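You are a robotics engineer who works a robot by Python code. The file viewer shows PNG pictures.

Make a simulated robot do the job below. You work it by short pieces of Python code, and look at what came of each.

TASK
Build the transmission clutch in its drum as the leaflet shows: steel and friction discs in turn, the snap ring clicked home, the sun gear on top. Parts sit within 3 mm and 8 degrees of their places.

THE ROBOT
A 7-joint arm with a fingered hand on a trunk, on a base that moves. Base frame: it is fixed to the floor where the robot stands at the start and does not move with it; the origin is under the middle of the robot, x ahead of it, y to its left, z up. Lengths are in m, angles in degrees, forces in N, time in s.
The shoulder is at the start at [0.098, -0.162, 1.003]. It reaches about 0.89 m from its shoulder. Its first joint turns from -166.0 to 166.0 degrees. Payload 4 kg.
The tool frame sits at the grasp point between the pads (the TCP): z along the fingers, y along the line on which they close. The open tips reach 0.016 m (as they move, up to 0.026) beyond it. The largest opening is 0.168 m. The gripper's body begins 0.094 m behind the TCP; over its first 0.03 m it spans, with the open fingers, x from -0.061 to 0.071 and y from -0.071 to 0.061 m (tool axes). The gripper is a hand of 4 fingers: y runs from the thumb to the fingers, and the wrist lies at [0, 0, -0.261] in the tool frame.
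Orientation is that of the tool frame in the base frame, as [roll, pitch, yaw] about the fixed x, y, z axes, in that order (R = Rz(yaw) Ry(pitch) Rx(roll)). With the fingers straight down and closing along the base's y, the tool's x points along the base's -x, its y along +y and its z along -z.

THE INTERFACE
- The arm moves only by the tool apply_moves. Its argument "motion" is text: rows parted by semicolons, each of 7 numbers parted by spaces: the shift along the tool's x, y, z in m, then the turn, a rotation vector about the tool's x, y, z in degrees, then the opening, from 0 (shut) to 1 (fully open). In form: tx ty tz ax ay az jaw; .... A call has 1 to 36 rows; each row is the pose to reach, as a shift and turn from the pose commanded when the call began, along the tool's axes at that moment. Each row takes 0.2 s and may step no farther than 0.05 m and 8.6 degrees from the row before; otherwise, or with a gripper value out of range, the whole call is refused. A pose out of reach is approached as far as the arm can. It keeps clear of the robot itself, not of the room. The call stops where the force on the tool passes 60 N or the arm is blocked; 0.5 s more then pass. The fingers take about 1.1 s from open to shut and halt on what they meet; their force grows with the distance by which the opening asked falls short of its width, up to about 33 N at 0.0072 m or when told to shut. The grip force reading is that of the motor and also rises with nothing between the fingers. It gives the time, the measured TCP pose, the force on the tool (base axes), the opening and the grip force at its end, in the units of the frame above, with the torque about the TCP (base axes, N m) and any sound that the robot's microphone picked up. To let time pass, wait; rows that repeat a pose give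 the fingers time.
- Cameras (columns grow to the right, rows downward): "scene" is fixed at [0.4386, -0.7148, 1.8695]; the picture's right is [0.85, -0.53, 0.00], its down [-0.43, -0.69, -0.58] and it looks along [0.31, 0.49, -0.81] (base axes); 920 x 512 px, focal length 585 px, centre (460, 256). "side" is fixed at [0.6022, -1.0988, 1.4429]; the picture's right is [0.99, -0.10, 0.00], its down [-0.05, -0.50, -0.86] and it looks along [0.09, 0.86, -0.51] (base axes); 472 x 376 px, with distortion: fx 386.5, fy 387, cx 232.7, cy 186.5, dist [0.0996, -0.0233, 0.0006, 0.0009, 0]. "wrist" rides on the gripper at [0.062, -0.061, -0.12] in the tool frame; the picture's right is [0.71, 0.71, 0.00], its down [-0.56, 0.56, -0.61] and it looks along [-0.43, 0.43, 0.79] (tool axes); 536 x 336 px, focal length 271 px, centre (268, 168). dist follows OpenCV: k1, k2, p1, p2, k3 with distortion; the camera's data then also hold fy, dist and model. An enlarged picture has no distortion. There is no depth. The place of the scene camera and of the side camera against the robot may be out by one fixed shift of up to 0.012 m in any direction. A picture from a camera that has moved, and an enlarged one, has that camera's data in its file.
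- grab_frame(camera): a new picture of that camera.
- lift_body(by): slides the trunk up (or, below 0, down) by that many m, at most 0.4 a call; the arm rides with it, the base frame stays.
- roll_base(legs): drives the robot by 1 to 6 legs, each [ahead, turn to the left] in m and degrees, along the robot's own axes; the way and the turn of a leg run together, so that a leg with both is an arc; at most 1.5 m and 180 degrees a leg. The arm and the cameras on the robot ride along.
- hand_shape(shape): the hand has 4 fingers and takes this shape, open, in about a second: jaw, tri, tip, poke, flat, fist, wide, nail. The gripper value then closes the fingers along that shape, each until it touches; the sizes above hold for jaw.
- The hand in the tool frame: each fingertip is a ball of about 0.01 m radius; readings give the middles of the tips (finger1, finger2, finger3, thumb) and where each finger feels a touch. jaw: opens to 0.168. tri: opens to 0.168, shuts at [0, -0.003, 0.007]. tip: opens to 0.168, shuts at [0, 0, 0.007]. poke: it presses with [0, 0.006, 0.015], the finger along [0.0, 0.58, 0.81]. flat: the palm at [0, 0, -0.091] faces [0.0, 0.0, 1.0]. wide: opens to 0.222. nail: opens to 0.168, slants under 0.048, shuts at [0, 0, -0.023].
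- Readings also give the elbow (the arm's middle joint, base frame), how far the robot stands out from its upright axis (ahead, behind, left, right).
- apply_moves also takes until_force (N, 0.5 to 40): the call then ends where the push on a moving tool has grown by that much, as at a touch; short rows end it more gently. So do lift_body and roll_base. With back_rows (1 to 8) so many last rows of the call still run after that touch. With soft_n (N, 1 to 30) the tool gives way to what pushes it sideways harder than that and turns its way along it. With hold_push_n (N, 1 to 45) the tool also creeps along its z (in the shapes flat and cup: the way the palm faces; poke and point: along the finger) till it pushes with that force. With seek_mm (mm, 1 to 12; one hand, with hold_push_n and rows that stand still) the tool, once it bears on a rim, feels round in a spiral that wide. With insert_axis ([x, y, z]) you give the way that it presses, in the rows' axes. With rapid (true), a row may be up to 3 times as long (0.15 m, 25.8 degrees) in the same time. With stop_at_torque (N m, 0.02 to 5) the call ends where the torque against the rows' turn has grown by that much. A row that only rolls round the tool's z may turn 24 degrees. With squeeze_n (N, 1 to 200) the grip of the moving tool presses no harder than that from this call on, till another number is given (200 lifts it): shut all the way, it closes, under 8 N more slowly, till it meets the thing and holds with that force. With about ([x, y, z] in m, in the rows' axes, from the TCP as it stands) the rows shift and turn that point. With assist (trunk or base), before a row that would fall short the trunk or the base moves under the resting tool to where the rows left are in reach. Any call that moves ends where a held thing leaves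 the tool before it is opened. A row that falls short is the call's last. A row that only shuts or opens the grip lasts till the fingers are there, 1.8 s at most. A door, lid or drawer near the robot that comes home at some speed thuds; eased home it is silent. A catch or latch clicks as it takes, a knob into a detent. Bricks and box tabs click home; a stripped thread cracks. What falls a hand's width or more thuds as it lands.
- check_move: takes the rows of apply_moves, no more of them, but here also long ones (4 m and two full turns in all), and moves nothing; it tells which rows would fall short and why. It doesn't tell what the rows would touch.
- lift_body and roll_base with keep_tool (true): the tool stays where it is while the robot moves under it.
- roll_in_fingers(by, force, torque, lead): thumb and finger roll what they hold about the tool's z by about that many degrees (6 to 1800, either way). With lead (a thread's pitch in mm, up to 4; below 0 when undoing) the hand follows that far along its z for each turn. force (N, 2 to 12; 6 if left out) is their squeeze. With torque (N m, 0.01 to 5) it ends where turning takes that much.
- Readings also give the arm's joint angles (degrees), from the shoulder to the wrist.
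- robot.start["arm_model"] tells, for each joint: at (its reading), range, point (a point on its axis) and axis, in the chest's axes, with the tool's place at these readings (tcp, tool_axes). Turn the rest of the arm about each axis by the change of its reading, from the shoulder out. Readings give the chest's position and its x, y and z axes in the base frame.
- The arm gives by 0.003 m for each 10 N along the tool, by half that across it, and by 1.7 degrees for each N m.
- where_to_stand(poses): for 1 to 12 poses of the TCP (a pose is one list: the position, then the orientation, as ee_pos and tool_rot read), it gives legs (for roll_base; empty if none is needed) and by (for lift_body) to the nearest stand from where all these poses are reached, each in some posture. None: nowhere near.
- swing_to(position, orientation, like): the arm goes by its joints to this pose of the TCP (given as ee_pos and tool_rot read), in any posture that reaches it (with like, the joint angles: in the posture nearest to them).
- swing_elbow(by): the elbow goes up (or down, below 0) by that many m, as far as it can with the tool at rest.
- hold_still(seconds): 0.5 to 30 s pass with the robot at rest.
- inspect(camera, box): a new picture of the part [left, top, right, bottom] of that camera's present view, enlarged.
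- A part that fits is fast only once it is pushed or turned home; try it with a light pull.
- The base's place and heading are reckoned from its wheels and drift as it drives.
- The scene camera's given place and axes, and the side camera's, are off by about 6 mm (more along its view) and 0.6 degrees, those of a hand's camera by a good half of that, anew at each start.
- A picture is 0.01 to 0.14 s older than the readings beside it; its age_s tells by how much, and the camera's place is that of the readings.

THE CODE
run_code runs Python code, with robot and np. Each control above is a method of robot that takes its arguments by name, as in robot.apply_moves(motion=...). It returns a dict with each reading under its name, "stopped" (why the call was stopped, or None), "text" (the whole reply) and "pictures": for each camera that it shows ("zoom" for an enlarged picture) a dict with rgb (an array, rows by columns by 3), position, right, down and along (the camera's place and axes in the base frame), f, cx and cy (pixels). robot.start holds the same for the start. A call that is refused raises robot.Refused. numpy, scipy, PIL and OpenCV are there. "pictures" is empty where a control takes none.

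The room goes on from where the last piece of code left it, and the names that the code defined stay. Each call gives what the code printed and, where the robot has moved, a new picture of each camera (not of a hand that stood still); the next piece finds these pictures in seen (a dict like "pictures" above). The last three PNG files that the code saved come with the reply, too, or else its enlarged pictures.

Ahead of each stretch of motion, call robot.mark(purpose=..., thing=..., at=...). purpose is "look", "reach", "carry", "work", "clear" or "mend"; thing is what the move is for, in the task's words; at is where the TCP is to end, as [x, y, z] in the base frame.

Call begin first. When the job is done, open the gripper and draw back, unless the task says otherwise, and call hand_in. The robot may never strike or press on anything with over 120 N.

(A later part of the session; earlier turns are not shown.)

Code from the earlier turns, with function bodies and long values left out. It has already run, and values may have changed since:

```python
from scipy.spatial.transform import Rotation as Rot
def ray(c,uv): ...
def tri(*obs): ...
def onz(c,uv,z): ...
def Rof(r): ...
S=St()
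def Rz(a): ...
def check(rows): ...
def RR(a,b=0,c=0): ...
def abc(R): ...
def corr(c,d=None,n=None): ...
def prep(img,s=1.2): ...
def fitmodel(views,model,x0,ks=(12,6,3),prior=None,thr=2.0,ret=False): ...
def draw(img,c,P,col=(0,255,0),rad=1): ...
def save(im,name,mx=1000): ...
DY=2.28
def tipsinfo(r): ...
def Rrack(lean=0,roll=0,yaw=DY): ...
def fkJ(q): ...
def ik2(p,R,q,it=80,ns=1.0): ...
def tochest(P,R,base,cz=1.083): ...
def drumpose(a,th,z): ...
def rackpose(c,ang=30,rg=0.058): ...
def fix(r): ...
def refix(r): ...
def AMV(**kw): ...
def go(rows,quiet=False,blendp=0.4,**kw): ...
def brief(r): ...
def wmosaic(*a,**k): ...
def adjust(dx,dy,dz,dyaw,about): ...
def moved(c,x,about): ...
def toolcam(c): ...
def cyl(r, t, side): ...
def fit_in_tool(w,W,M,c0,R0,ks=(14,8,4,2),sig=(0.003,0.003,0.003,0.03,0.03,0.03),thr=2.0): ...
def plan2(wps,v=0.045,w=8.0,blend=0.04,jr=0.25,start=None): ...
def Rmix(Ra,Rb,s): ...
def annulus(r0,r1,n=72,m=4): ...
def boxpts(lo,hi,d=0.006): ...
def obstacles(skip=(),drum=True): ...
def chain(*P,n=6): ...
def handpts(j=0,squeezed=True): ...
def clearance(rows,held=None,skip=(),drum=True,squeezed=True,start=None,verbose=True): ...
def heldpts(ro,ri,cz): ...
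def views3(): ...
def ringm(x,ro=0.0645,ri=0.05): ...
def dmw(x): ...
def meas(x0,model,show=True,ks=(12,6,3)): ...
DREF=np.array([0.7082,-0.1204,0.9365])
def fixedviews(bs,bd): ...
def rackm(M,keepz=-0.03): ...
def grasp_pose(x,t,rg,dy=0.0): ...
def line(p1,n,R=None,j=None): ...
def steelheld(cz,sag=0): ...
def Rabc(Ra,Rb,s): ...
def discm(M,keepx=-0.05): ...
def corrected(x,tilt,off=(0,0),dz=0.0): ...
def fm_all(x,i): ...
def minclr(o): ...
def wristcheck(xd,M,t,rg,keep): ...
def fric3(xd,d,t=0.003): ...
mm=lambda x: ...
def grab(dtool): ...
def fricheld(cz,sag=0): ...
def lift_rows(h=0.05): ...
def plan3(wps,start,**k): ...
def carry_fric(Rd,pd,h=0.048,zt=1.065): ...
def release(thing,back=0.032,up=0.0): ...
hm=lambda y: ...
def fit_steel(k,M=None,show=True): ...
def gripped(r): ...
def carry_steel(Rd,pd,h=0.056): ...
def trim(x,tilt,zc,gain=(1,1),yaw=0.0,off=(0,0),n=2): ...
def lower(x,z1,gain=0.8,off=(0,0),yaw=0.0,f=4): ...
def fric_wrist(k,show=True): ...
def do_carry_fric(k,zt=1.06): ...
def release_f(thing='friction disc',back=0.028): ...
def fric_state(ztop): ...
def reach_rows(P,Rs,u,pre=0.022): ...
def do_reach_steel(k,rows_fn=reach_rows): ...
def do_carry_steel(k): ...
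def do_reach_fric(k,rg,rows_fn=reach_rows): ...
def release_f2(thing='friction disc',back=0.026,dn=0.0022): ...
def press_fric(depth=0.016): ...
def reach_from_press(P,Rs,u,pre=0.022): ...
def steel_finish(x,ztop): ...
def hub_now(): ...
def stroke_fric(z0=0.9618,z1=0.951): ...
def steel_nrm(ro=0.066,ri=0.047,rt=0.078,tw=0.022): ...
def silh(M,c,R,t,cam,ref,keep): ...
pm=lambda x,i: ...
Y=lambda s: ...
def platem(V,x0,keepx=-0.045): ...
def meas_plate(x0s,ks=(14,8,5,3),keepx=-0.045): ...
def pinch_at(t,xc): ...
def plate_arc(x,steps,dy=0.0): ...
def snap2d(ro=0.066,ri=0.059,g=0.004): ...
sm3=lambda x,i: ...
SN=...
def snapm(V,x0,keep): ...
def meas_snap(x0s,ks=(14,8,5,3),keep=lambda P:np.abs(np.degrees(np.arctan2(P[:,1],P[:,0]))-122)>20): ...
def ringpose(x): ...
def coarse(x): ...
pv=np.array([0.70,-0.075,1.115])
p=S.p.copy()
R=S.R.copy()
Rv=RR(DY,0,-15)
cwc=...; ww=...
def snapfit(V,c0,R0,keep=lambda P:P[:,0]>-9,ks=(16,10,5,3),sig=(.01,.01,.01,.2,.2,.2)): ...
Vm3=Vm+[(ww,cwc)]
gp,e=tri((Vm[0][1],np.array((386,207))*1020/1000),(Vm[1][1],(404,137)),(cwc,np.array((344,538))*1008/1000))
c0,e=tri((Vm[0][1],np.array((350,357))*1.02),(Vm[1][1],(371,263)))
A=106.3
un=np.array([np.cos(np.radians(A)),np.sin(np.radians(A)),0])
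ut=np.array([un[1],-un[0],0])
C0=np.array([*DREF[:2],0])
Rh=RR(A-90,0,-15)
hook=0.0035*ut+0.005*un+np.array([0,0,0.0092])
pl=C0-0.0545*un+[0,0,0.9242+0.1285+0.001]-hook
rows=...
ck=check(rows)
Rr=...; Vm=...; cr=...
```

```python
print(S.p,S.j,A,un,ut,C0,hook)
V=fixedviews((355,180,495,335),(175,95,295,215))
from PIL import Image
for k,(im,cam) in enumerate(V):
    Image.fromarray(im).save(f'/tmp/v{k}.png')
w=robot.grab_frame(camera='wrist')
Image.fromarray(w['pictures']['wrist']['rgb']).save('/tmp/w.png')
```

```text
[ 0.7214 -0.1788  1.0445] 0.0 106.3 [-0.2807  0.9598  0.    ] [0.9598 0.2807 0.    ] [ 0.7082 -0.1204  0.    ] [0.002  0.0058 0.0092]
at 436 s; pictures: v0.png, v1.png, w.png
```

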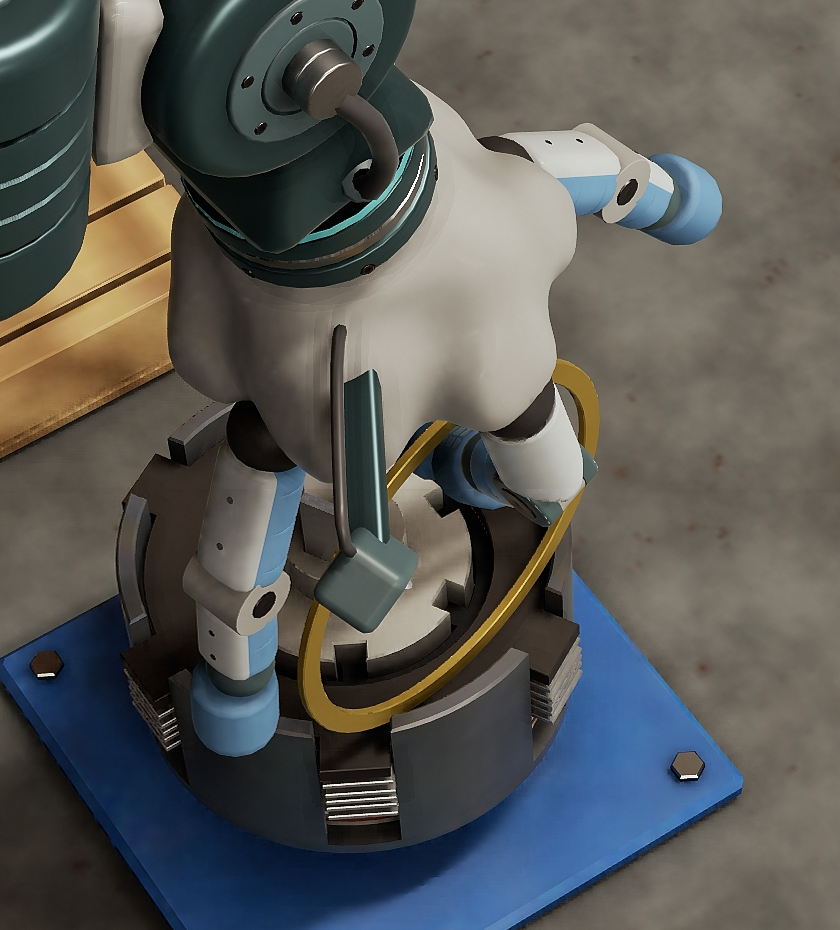

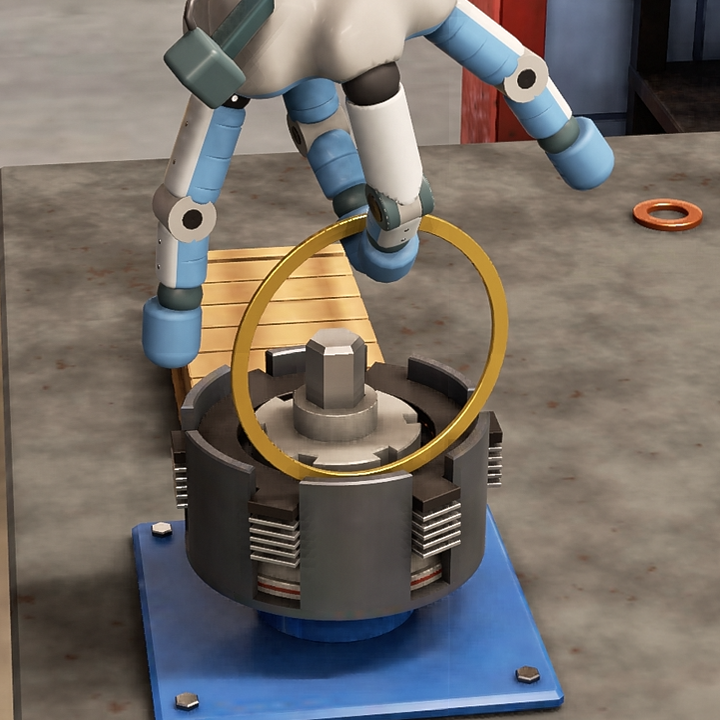

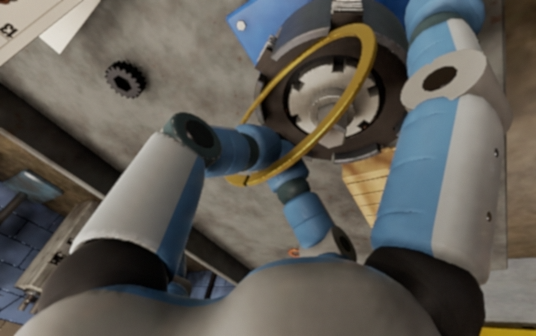

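```python
print(Rh.round(3), S.r['fingertips'], S.r['ee_pos'], S.r.get('touch'))
def dfar(t): return np.interp(t,[10,20,30,45,60,90],[0.066,0.0655,0.064,0.062,0.060,0.056])
def tcp_at(t,d=None,dz=0.0005):
    d=dfar(t) if d is None else d
    h=C0+un*(0.1285*np.cos(np.radians(t))-d)+np.array([0,0,0.9242+0.1285*np.sin(np.radians(t))+dz])
    return h-hook
for t in (90,75,60,45,30,25,20,18,16): print(t,tcp_at(t).round(4))
rows=[(tcp_at(t),Rh,0.0) for t in (85,75,65,55,45,37,30,25,21,18)]
print(check(rows)); _=clearance(rows)
```

```text
[[-0.927 -0.281  0.248]
 [-0.271  0.96   0.073]
 [-0.259  0.    -0.966]] [[0.0972, -0.0008, 0.0049], [0.0003, 0.0073, 0.0063], [-0.097, -0.0003, 0.005], [-0.0008, -0.0019, 0.0022]] [0.7211, -0.1794, 1.0442] None
90 [ 0.722  -0.1799  1.044 ]
75 [ 0.7132 -0.1499  1.0396]
60 [ 0.7051 -0.1221  1.0268]
45 [ 0.6981 -0.0985  1.0064]
30 [ 0.693  -0.0808  0.9798]
25 [ 0.6917 -0.0765  0.9698]
20 [ 0.6907 -0.0732  0.9594]
18 [ 0.6904 -0.0718  0.9552]
16 [ 0.69   -0.0707  0.9509]
every row is in reach
fingertips at the last pose, as now bent (base frame): [[0.602, -0.097, 0.925], [0.69, -0.064, 0.949], [0.782, -0.044, 0.975], [0.692, -0.073, 0.953]]
0 [ 0.719 -0.17   1.044] 
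1 [ 0.713 -0.15   1.04 ] 
2 [ 0.708 -0.131  1.032] 
3 [ 0.703 -0.114  1.021] pinch:30(drum)
4 [ 0.698 -0.098  1.006] spread:34(drum) pinch:16(drum)
5 [ 0.695 -0.088  0.993] spread:25(drum) pinch:7(drum)
6 [ 0.693 -0.081  0.98 ] spread:21(drum) pinch:4(drum)
7 [ 0.692 -0.077  0.97 ] spread:20(drum) pinch:2(drum)
8 [ 0.691 -0.074  0.962] spread:20(drum) pinch:1(drum)
9 [ 0.69  -0.072  0.955] spread:21(drum) pinch:-2(drum)
at 436 s; pictures: scene, wrist, side
```

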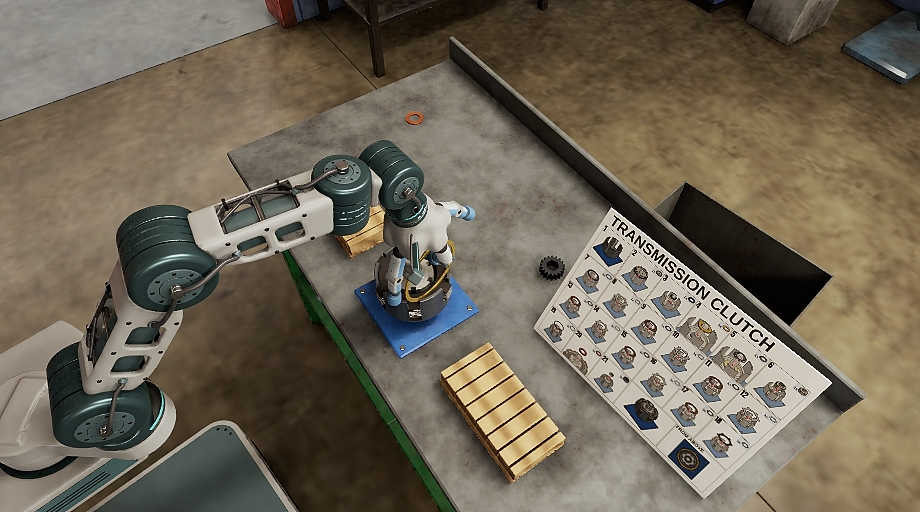

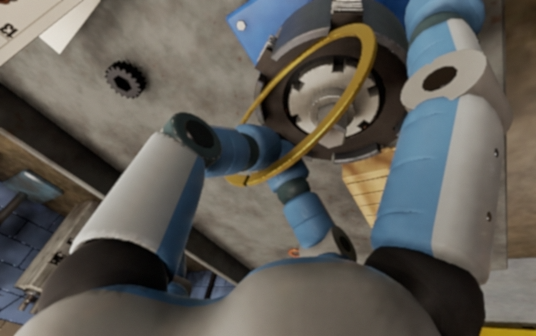

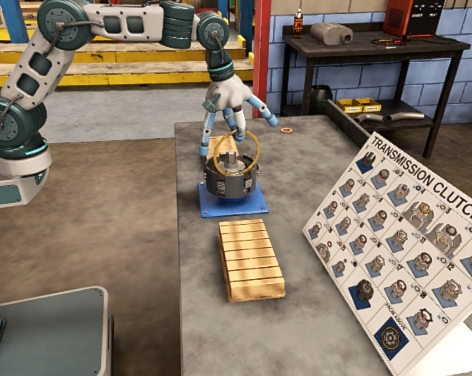

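```python
hk=Rh.T@(0.005*un+np.array([0,0,0.0092]))
def pose_at(t,d=None,dz=0.0,b=None,du=0.0):
    d=dfar(t) if d is None else d
    b=np.interp(t,[18,40,75],[-9,-7,0]) if b is None else b
    R=RR(16.3,b,-15)
    h=C0+ut*du+un*(0.1285*np.cos(np.radians(t))-d)+np.array([0,0,0.9242+0.1285*np.sin(np.radians(t))+dz])
    return (h-R@hk,R,0.0)
rows=[pose_at(90,0.056,dz=0.0003,du=-0.001),pose_at(90,0.056,dz=-0.002),pose_at(89,0.056,dz=-0.003),pose_at(86,0.056,dz=-0.003),pose_at(81,0.0565,dz=-0.003),pose_at(75,dz=-0.0025),pose_at(68,dz=-0.002),pose_at(61,dz=-0.0015),pose_at(54,dz=-0.001),pose_at(48,dz=-0.001),pose_at(43,dz=-0.001),pose_at(40,dz=-0.001)]
for p,R,j in rows: print(p.round(4),abc(R).round(1))
print(check(rows)); _=clearance(rows+[pose_at(t) for t in (35,30,25,21,18)])
robot.mark(purpose='carry',thing='snap ring',at=list(pose_at(18)[0]))
r=go(rows); tipsinfo(r)
V=fixedviews((355,190,485,335),(175,105,285,215))
for k,(im,cam) in enumerate(V): save(im,f'v{k}.png')
```

```text
[ 0.7244 -0.1792  1.0438] [ 16.3   0.  -15. ]
[ 0.7253 -0.1789  1.0415] [ 16.3   0.  -15. ]
[ 0.7247 -0.1768  1.0405] [ 16.3   0.  -15. ]
[ 0.7228 -0.1703  1.0402] [ 16.3   0.  -15. ]
[ 0.7198 -0.1601  1.0389] [ 16.3   0.  -15. ]
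[ 0.7165 -0.1489  1.0366] [ 16.3   0.  -15. ]
[ 0.7127 -0.1358  1.0323] [ 16.3  -1.4 -15. ]
[ 0.709  -0.1233  1.0261] [ 16.3  -2.8 -15. ]
[ 0.7057 -0.1117  1.0183] [ 16.3  -4.2 -15. ]
[ 0.703  -0.1026  1.01  ] [ 16.3  -5.4 -15. ]
[ 0.701  -0.0957  1.0023] [ 16.3  -6.4 -15. ]
[ 0.6999 -0.0919  0.9973] [ 16.3  -7.  -15. ]
every row is in reach
fingertips at the last pose, as now bent (base frame): [[0.613, -0.121, 0.967], [0.7, -0.085, 0.99], [0.791, -0.062, 1.017], [0.701, -0.093, 0.995]]
0 [ 0.724 -0.179  1.044] 
1 [ 0.725 -0.179  1.041] 
2 [ 0.725 -0.177  1.04 ] 
3 [ 0.723 -0.17   1.04 ] 
4 [ 0.72  -0.16   1.039] 
5 [ 0.717 -0.149  1.037] 
6 [ 0.713 -0.136  1.032] 
7 [ 0.709 -0.123  1.026] pinch:36(drum)
8 [ 0.706 -0.112  1.018] pinch:28(drum)
9 [ 0.703 -0.103  1.01 ] spread:34(drum) pinch:21(drum)
10 [ 0.701 -0.096  1.002] spread:28(drum) pinch:13(drum)
11 [ 0.7   -0.092  0.997] spread:25(drum) pinch:9(drum)
12 [ 0.698 -0.086  0.989] spread:20(drum) pinch:6(drum)
13 [ 0.697 -0.081  0.98 ] spread:16(drum) pinch:6(drum)
14 [ 0.695 -0.077  0.97 ] spread:14(drum) pinch:5(drum)
15 [ 0.695 -0.074  0.962] spread:15(drum) pinch:2(drum)
16 [ 0.694 -0.072  0.956] spread:15(drum) pinch:2(drum)
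t 438.6 p [0.6994, -0.091, 0.996] abc [ 16.4  -7.  -15.2] F [0.4, 1.5, -0.2] T [-0.02, -0.02, -0.02] w 0.0007 g 32.6 q [39.7, -43.6, 27.1, 86.1, 9.5, 50.9, -102.3]
  tips [[0.0972, -0.0008, 0.0049], [0.0003, 0.0073, 0.0063], [-0.097, -0.0003, 0.005], [-0.0006, -0.0011, 0.0003]] touch None
at 439 s; pictures: scene, wrist, side, v0.png, v1.png
```

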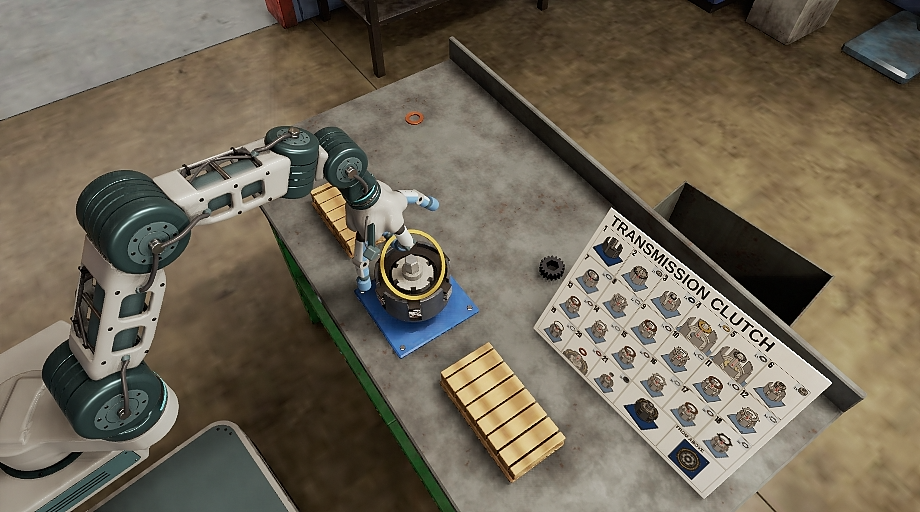

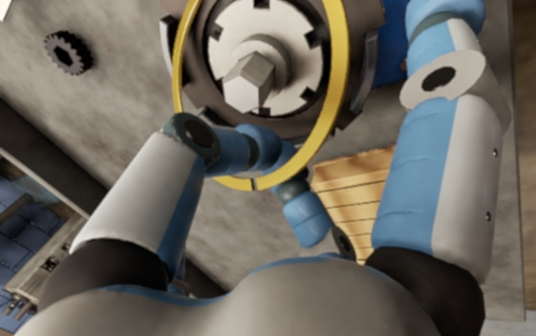

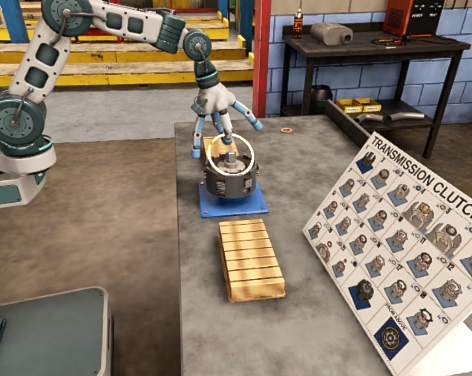

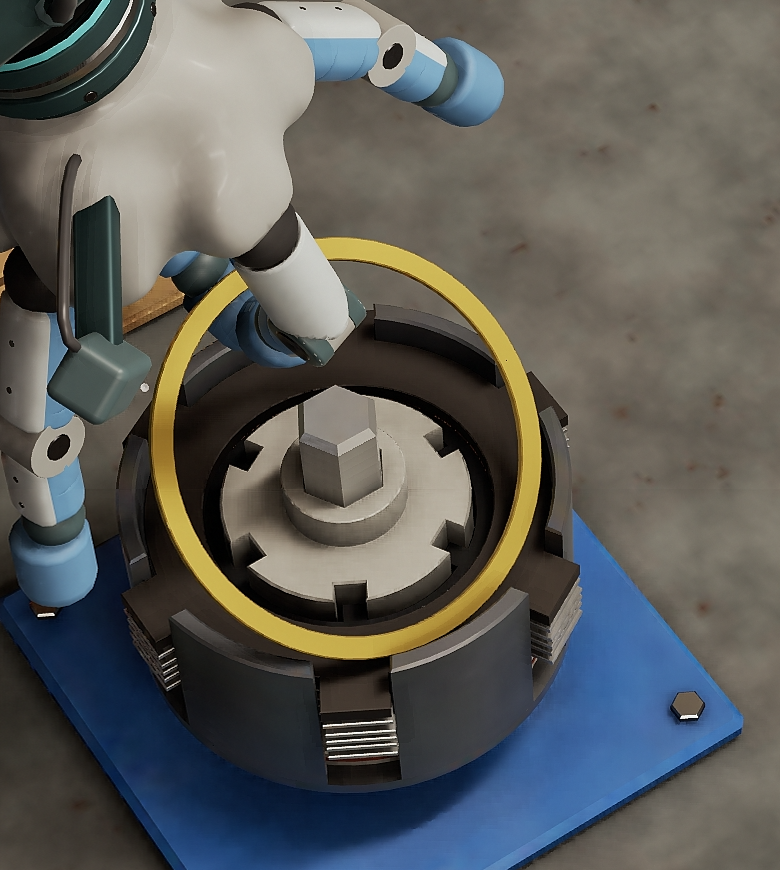

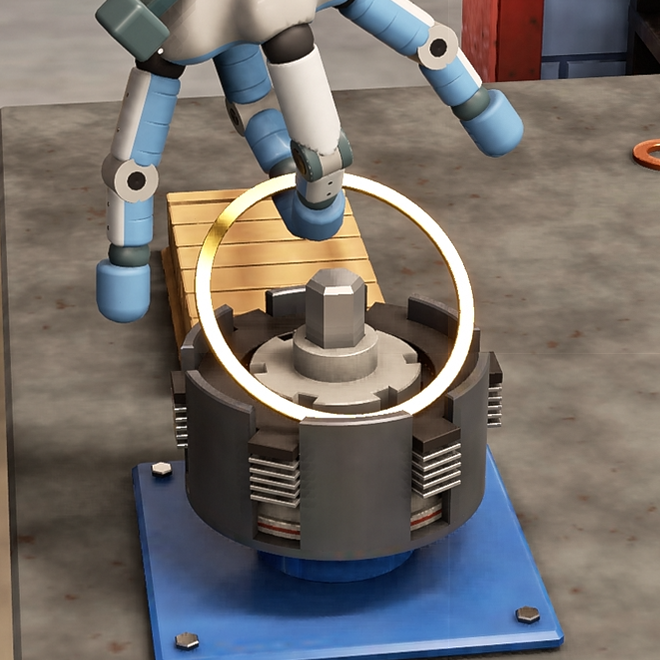

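```python
def ring_pose(t,d):
    tt=np.radians(t); uy=un*np.cos(tt)+np.array([0,0,np.sin(tt)]); nz=np.cross(ut,uy)
    R0=np.c_[ut,uy,nz]@Rz(-14)
    c=C0+[0,0,0.9242]-un*d+uy*0.066+nz*0.0025
    return c,R0
def ring_rep(c,R):
    n=R[:,2]; t=np.degrees(np.arccos(n[2])); up=np.array([0,0,1.])-n*n[2]; up/=np.linalg.norm(up)
    low=c-up*0.066-n*0.0025; high=c+up*0.066
    print('tilt',t.round(1),'tilt az',np.degrees(np.arctan2(up[1],up[0])).round(1),'centre un/ut/z',np.round([(c-C0)@un,(c-C0)@ut,c[2]],4),'low un/ut/z',np.round([(low-C0)@un,(low-C0)@ut,low[2]],4),'high',np.round([(high-C0)@un,(high-C0)@ut,high[2]],4))
    # wall clearance
    th=np.radians(np.arange(0,360,2)); P=np.vstack([c+0.066*(np.outer(np.cos(th),R[:,0])+np.outer(np.sin(th),R[:,1]))-n*k for k in (0,0.0025)])
    m=P[:,2]<0.9365; rr=np.linalg.norm((P-C0)[:,:2],axis=1); k=np.argmax(np.where(m,rr,0)); print('max r below wall top',rr[k].round(4),'at az',np.degrees(np.arctan2(*(P[k]-C0)[[1,0]])).round(0))
    return up
c0,R0=ring_pose(42,0.062)
c,R=snapfit(V,c0,R0,keep=lambda P:(np.abs(np.degrees(np.arctan2(P[:,1],P[:,0]))-104)>22)&(np.abs(np.degrees(np.arctan2(P[:,1],P[:,0]))+85)>30))
up=ring_rep(c,R)
wz,cw=wmosaic(190,110,340,200,cam='wrist'); save(wz,'w.png')
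```

```text
fit [ 0.7083 -0.1305  0.9688 -0.0426  0.0139 -0.0431] n 357 inl 234 med 1.25
fit [ 0.7084 -0.1308  0.9689 -0.0094 -0.0426  0.0189] n 354 inl 237 med 0.91
tilt 40.8 tilt az 104.9 centre un/ut/z [-0.01   -0.0027  0.9689] low un/ut/z [-0.0583 -0.0039  0.9238] high [ 0.0399 -0.0015  1.012 ]
max r below wall top 0.0661 at az -119.0
at 439 s; pictures: v0.png, v1.png, w.png
```

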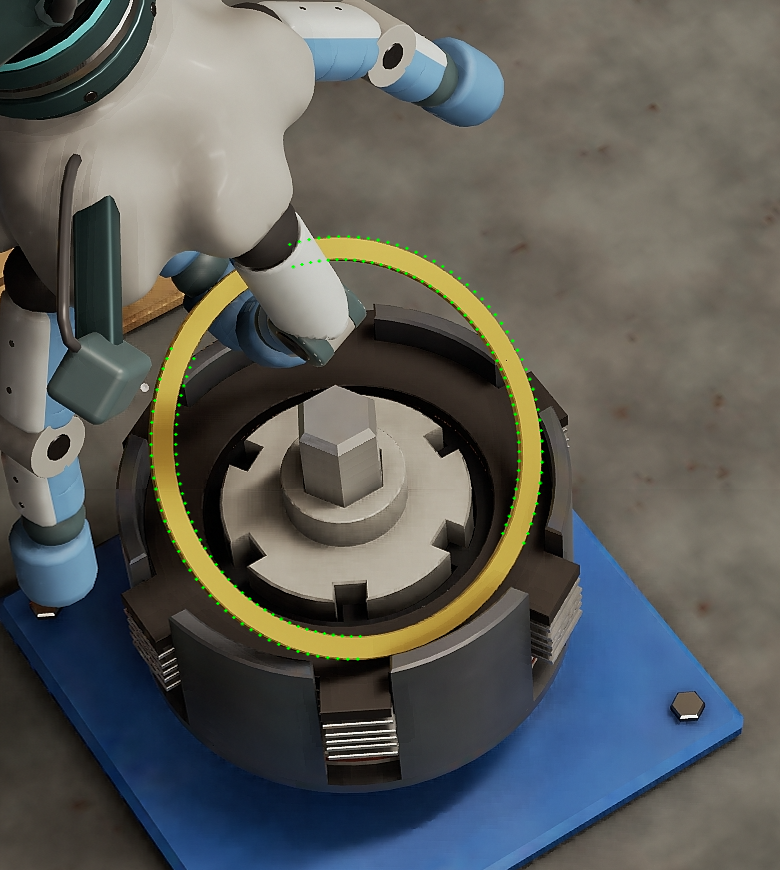

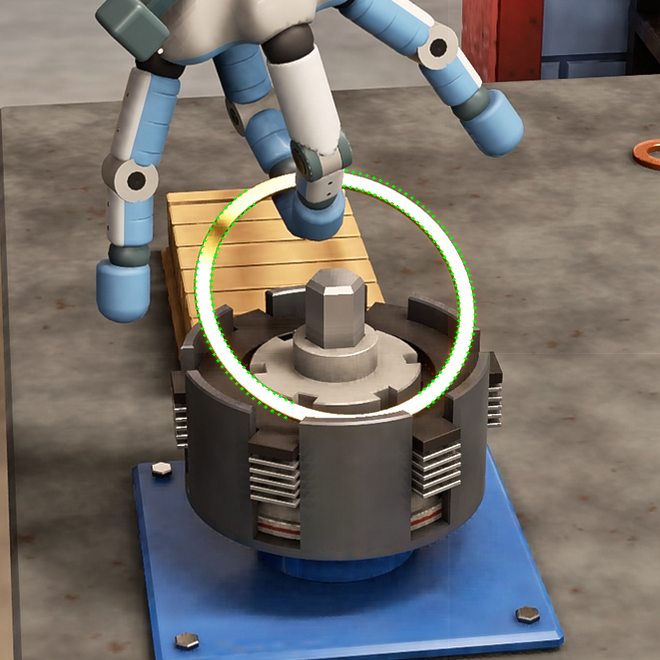

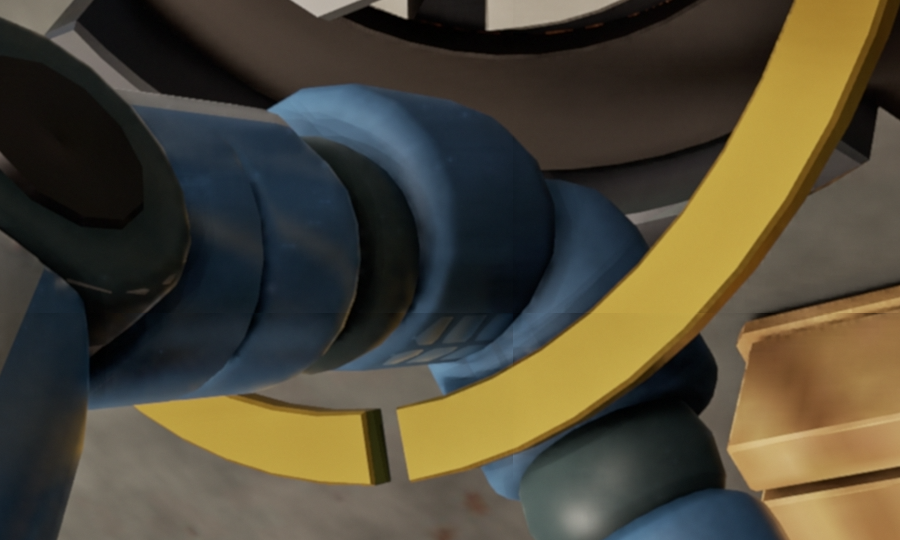

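```python
def gap_az(cw,uvs,c,R):
    cc=corr(cw); n=R[:,2]; up=np.array([0,0,1.])-n*n[2]; up/=np.linalg.norm(up); side=np.cross(up,n)
    for uv in uvs:
        d=ray(cc,np.array(uv,float)); P=cc['pos']+d*((c-cc['pos'])@n)/(d@n); v=P-c
        print('r',np.linalg.norm(v).round(4),'az when flat',(np.degrees(np.arctan2(up[1],up[0]))-np.degrees(np.arctan2(v@side,v@up))).round(1))
gap_az(cw,[(380,409),(388,483),(640,240),(760,260),(790,5)],c,R)
rows=[pose_at(37,0.063,dz=-0.001,du=0.0005),pose_at(33,0.064,dz=-0.001,du=0.001),pose_at(29,0.065,dz=-0.001,du=0.001),pose_at(25,0.066,dz=-0.001,du=0.001),pose_at(22,0.0665,dz=-0.001,du=0.001),pose_at(20,0.0665,dz=-0.001,du=0.001)]
_=clearance(rows)
r=go(rows,until_force=4); tipsinfo(r); print(r['stopped'])
V=fixedviews((355,190,485,335),(175,105,285,215))
c0,R0=ring_pose(22,0.062)
kp=lambda P:(np.abs(np.degrees(np.arctan2(P[:,1],P[:,0]))-104)>22)&(np.abs(np.degrees(np.arctan2(P[:,1],P[:,0]))+85)>30)
c,R=snapfit(V,c0,R0,keep=kp); up=ring_rep(c,R)
wz,cw=wmosaic(190,110,340,200,cam='wrist'); save(wz,'w.png')
```

```text
r 0.0585 az when flat 91.7
r 0.0655 az when flat 91.4
r 0.0576 az when flat 125.1
r 0.0668 az when flat 131.0
r 0.0586 az when flat 147.2
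0 [ 0.699 -0.088  0.992] spread:21(drum) pinch:6(drum)
1 [ 0.699 -0.084  0.985] spread:17(drum) pinch:5(drum)
2 [ 0.698 -0.081  0.977] spread:14(drum) pinch:4(drum)
3 [ 0.697 -0.078  0.969] spread:13(drum) pinch:3(drum)
4 [ 0.696 -0.076  0.963] spread:13(drum) pinch:1(drum)
5 [ 0.696 -0.074  0.959] spread:14(drum) pinch:1(drum)
t 440.9 p [0.6962, -0.0738, 0.9594] abc [ 16.2  -8.5 -15.1] F [0.6, 0.2, -0.1] T [0.0, 0.02, 0.01] w 0.0007 g 32.2 q [40.4, -48.3, 30.7, 88.4, 12.0, 45.2, -100.1]
  tips [[0.0972, -0.0008, 0.0049], [0.0003, 0.0073, 0.0063], [-0.097, -0.0003, 0.005], [-0.0006, -0.0011, 0.0003]] touch None
None
fit [ 0.7075 -0.1232  0.9498 -0.0403 -0.0325  0.0182] n 350 inl 206 med 1.3
fit [ 0.7075 -0.123   0.9496 -0.0456 -0.0187  0.0134] n 349 inl 235 med 0.7
tilt 19.2 tilt az 106.3 centre un/ut/z [-0.0023 -0.0014  0.9496] low un/ut/z [-0.0638 -0.0014  0.9255] high [ 0.06   -0.0014  0.9713]
max r below wall top 0.0671 at az -126.0
at 441 s; pictures: scene, wrist, side, v0.png, v1.png, w.png
```

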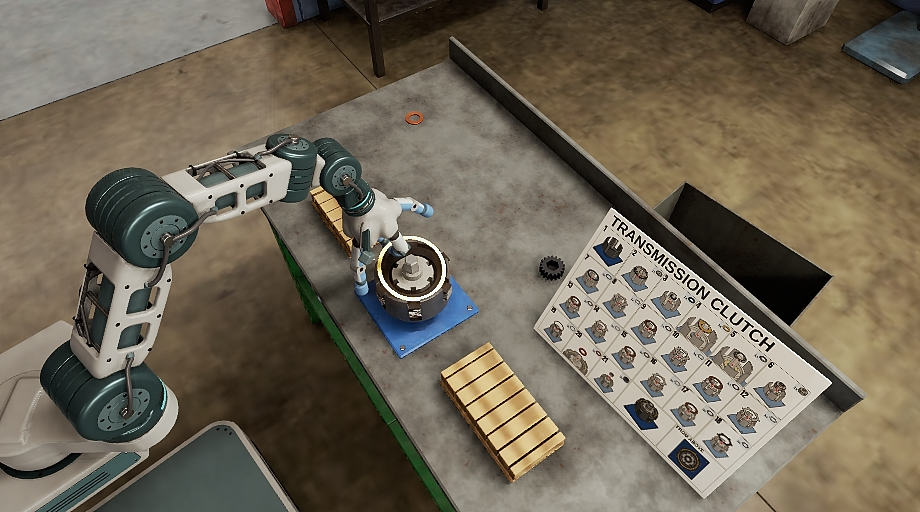

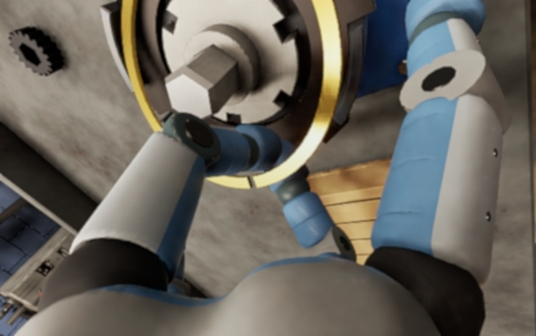

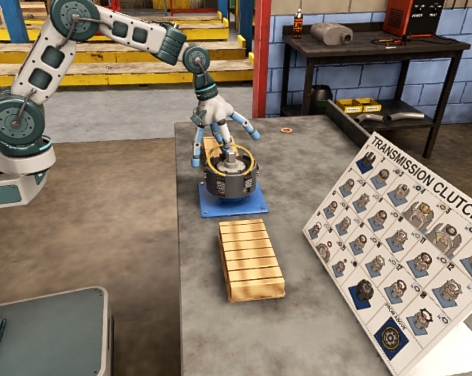

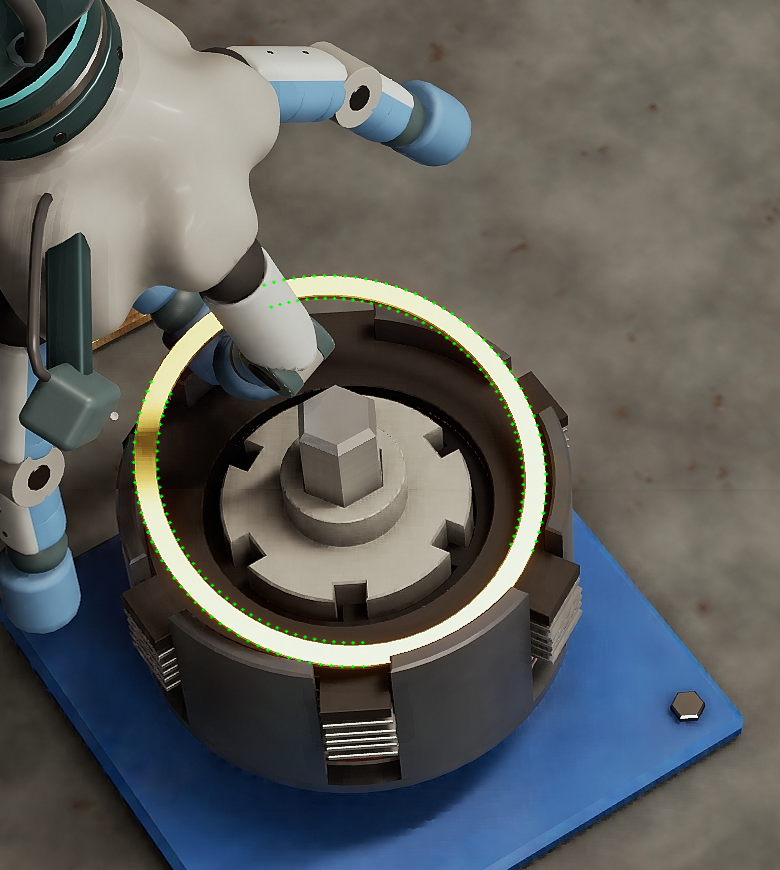

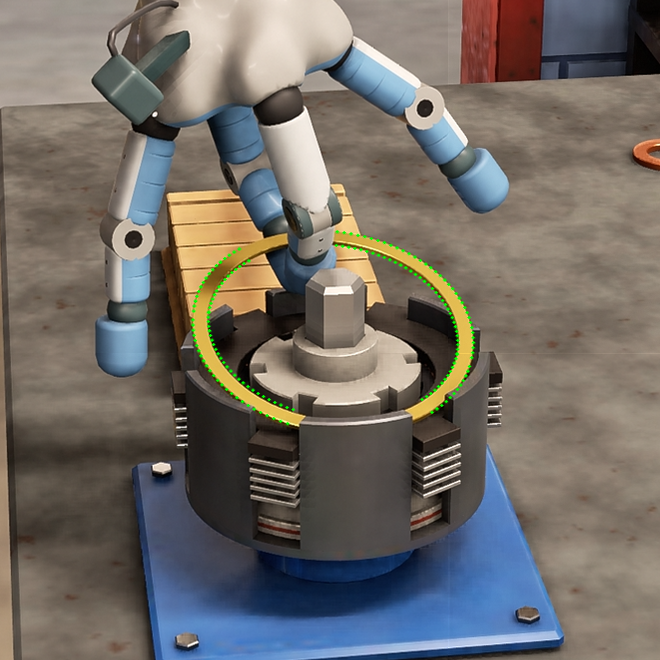

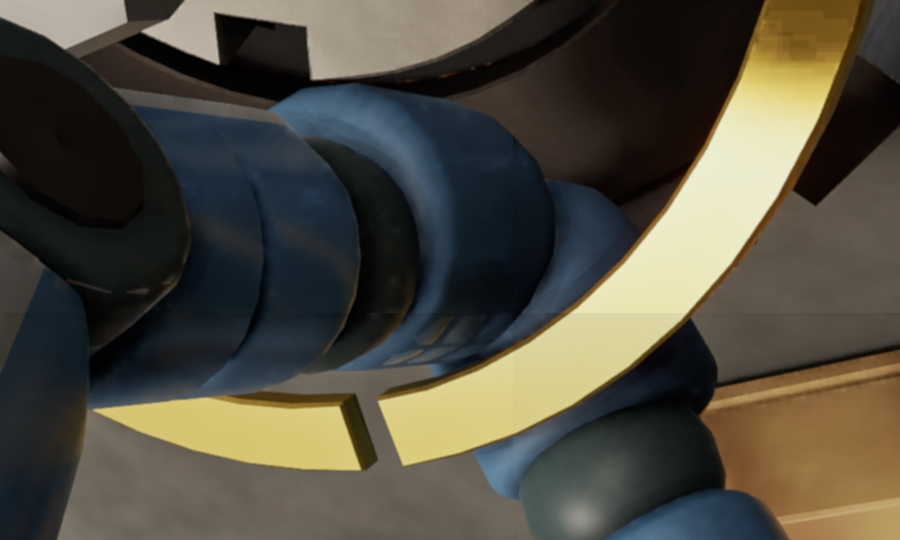

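```python
p0=S.p.copy()
seq=[(0.000,0.001,0.02,-8.5),(0.002,0.001,0.025,-8.5),(0.005,0.0005,0.04,-8),(0.008,0,0.055,-7),(0.011,0,0.075,-6),(0.0135,0,0.095,-5),(0.016,0,0.12,-4),(0.017,0.001,0.135,-4)]
rows=[(p0+un*a+[0,0,dz],RR(16.3,b,-15),j) for a,dz,j,b in seq]
_=clearance(rows); print(check(rows))
robot.mark(purpose='clear',thing='snap ring',at=list(rows[-1][0]))
r=go(rows); tipsinfo(r)
V=fixedviews((355,190,485,335),(175,105,285,215))
for k,(im,cam) in enumerate(V): save(im,f'v{k}.png')
wz,cw=wmosaic(150,60,370,220,cam='wrist'); save(wz,'w.png')
```

```text
0 [ 0.696 -0.074  0.96 ] spread:14(drum) pinch:-0(drum)
1 [ 0.695 -0.072  0.96 ] spread:14(drum) pinch:1(drum)
2 [ 0.694 -0.069  0.96 ] spread:16(drum) pinch:2(drum)
3 [ 0.694 -0.066  0.959] spread:17(drum) pinch:3(drum)
4 [ 0.693 -0.063  0.959] spread:19(drum) pinch:4(drum)
5 [ 0.692 -0.061  0.959] spread:21(drum) pinch:5(drum)
6 [ 0.691 -0.059  0.959] spread:22(drum) pinch:5(drum)
7 [ 0.691 -0.058  0.96 ] spread:24(drum) pinch:5(drum)
every row is in reach
fingertips at the last pose, as now bent (base frame): [[0.604, -0.085, 0.93], [0.691, -0.051, 0.953], [0.782, -0.029, 0.98], [0.692, -0.058, 0.959]]
t 442.9 p [0.6918, -0.0583, 0.9601] abc [ 16.3  -4.  -15.1] F [0.2, 0.5, -0.1] T [-0.04, 0.02, 0.03] w 0.0237 g 0.0 q [41.1, -47.6, 30.3, 88.4, 5.5, 46.0, -95.5]
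  tips [[0.1244, 0.0003, -0.0128], [-0.0001, 0.0204, 0.0052], [-0.1239, 0.0001, -0.0133], [-0.0001, -0.0209, 0.007]] touch None
at 443 s; pictures: scene, wrist, side, v0.png, v1.png, w.png
```

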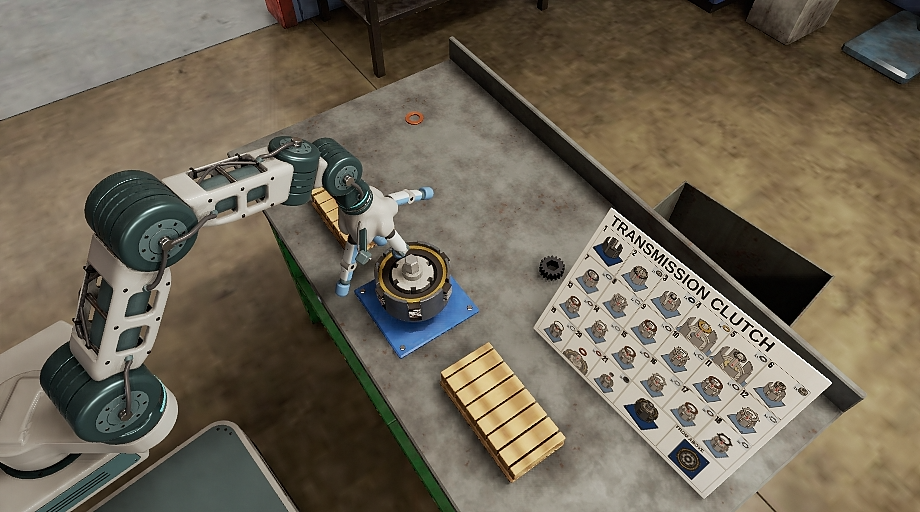

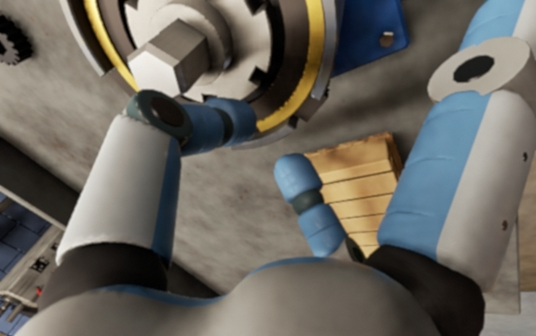

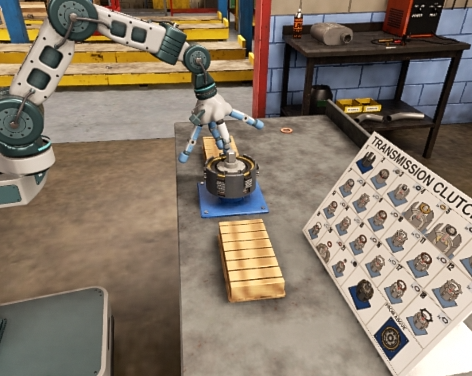

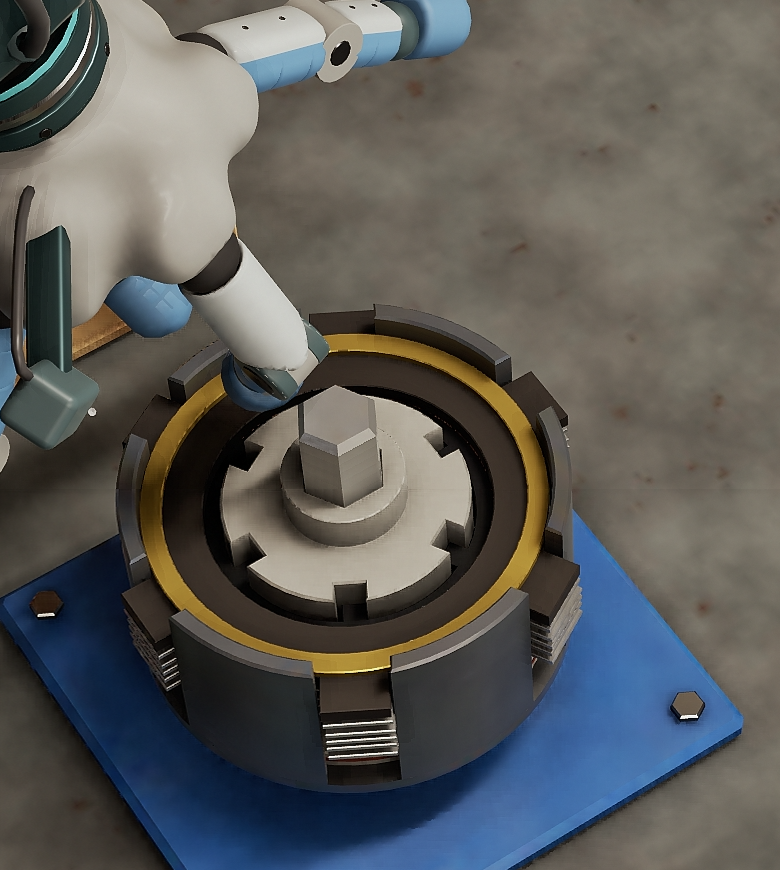

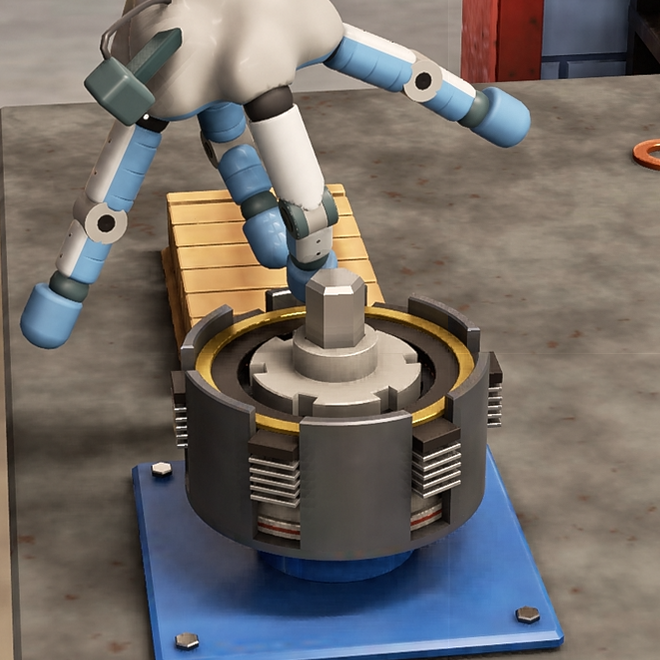

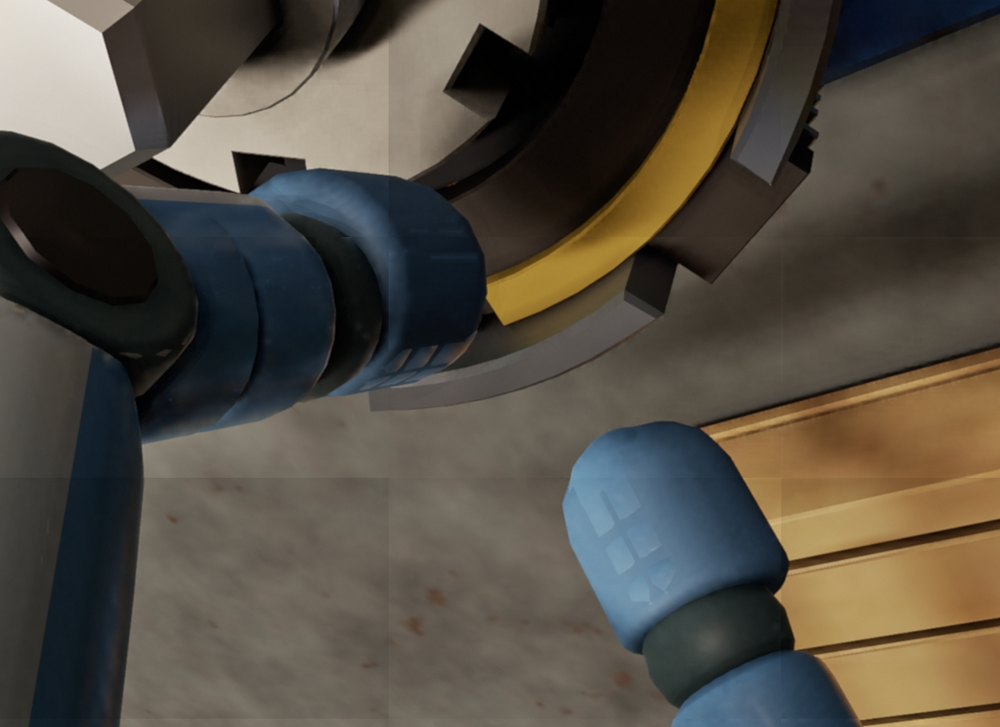

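```python
print(S.r['text'])
kp=lambda P:(np.abs(np.degrees(np.arctan2(P[:,1],P[:,0]))-100)>22)&(np.abs(np.degrees(np.arctan2(P[:,1],P[:,0]))+85)>30)
c,R=snapfit(V,np.array([*DREF[:2],0.9267]),Rz(2),keep=kp,ks=(6,5,4,3)); print(c,c-DREF,R[:,2])
cc=corr(cw)
for uv in [(505,325),(486,298),(560,243),(640,245)]:
    P=onz(cc,np.array(uv,float),0.9267)-C0; print(np.linalg.norm(P[:2]).round(4),np.degrees(np.arctan2(P[1],P[0])).round(1))
lz,cl=wmosaic(535,330,690,440,cam='scene'); save(lz,'w.png')
```

```text
clock: 442.9
ee_pos: [0.6918, -0.0583, 0.9601]
tool_rot: [-175.9, 15.1, -162.6]
wrist_force: [0.2, 0.5, -0.1]
ft_torque: [-0.04, 0.02, 0.03]
gripper_width: 0.0237
grip_force: 0.0
shape: tip
fingertips: [[0.1244, 0.0003, -0.0128], [-0.0001, 0.0204, 0.0052], [-0.1239, 0.0001, -0.0133], [-0.0001, -0.0209, 0.007]]
joint angles: [41.1, -47.6, 30.3, 88.4, 5.5, 46.0, -95.5]
elbow: [0.3619, -0.126, 1.3174]
joints allow a turn about the tool's z of: [270.0, -70.0]
trunk travel left (down, up): [-0.592, -0.003]
robot x, y, heading: [0.0023, -0.096, 9.4]
stands out: [0.814, 0.261, 0.267, 0.267]
chest position: [0.0052, -0.0918, 1.1087]
chest axes: [[0.9871, 0.1604, -0.0001], [-0.1604, 0.9871, -0.0001], [0.0001, 0.0002, 1.0]]
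fit [ 0.7081 -0.1201  0.9276  0.0024  0.0018  0.    ] n 331 inl 214 med 0.59
fit [ 0.7081 -0.1201  0.9275  0.0022  0.0026 -0.    ] n 289 inl 216 med 0.49
[ 0.7081 -0.1201  0.9275] [-0.0001  0.0003 -0.009 ] [ 0.0026 -0.0022  1.    ]
0.0488 77.1
0.0452 75.9
0.041 91.2
0.0452 101.5
at 443 s; pictures: v0.png, v1.png, w.png
```

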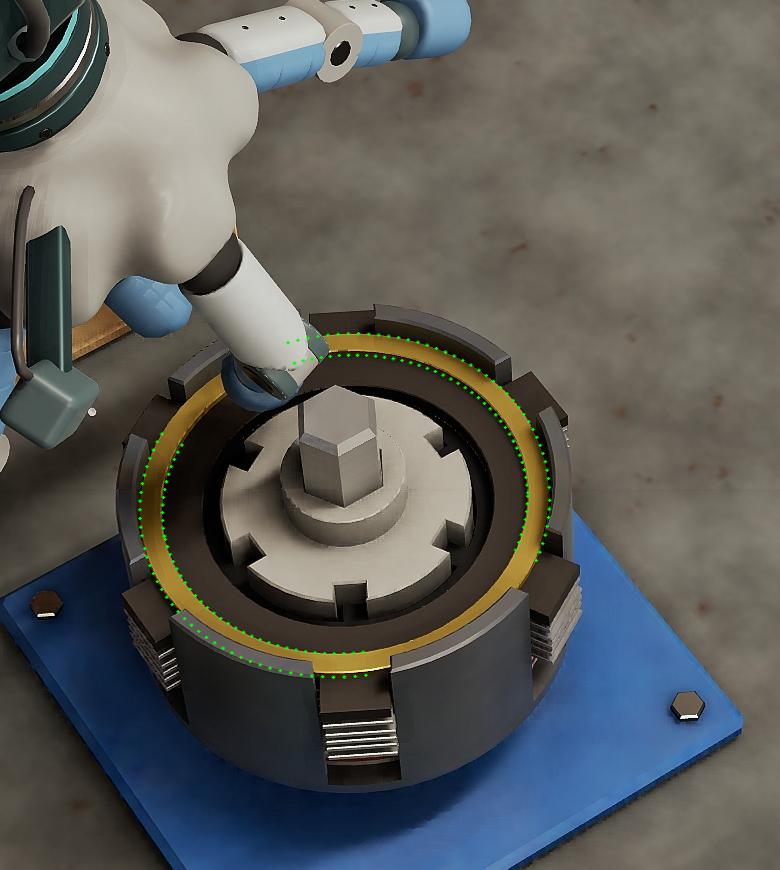

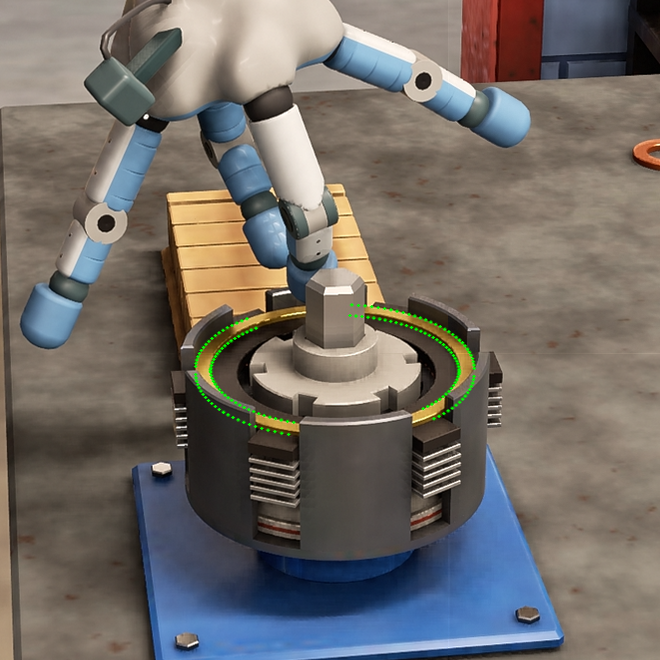

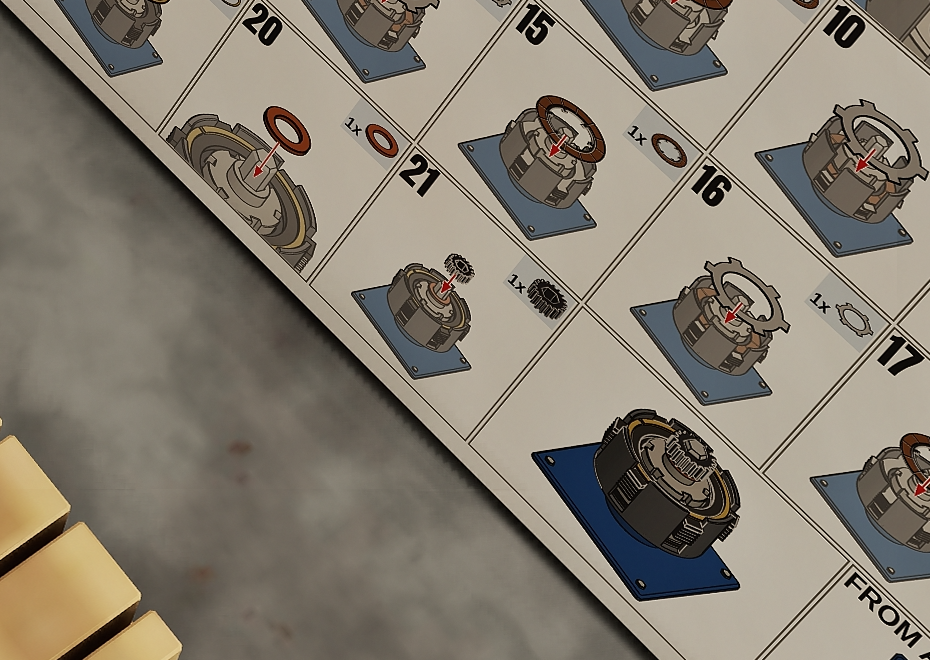

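```python
for uv in [(505,325),(486,298),(560,243),(640,245)]:
    P=onz(cc,np.array(uv,float)*wz.shape[1]/1000,0.9275)-C0; print(np.linalg.norm(P[:2]).round(4),np.degrees(np.arctan2(P[1],P[0])).round(1))
Rp=RR(32.28); jp=0.63
p0=S.p.copy()
rows=plan2([(p0+un*0.004+[0,0,0.022],Rmix(S.R,Rp,0.15),0.14),(C0+un*0.05+[0,0,1.003],Rmix(S.R,Rp,0.4),0.25),(C0+un*0.008+[0,0,1.002],Rmix(S.R,Rp,0.85),0.55),(C0+[0,0,0.985],Rp,jp),(C0+[0,0,0.962],Rp,jp)],blend=0.015,v=0.025)
print(check(rows)); _=clearance(rows,squeezed=False); print([round(x[2],2) for x in rows])
```

```text
0.0657 90.2
0.0604 89.9
0.0577 105.1
0.0651 113.2
every row is in reach
fingertips at the last pose, as now bent (base frame): [[0.604, -0.186, 0.975], [0.697, -0.102, 0.956], [0.813, -0.054, 0.975], [0.72, -0.138, 0.955]]
0 [ 0.691 -0.056  0.971] pinch:9(drum)
1 [ 0.692 -0.062  0.99 ] pinch:12(drum)
2 [ 0.696 -0.078  1.002] pinch:8(drum)
3 [ 0.702 -0.099  1.002] pinch:14(drum)
4 [ 0.707 -0.116  0.993] pinch:25(drum)
5 [ 0.708 -0.12   0.973] pinch:20(drum)
6 [ 0.708 -0.12   0.962] pinch:9(drum)
[0.14, 0.19, 0.3, 0.45, 0.59, 0.63, 0.63]
at 443 s; pictures: scene, wrist, side
```

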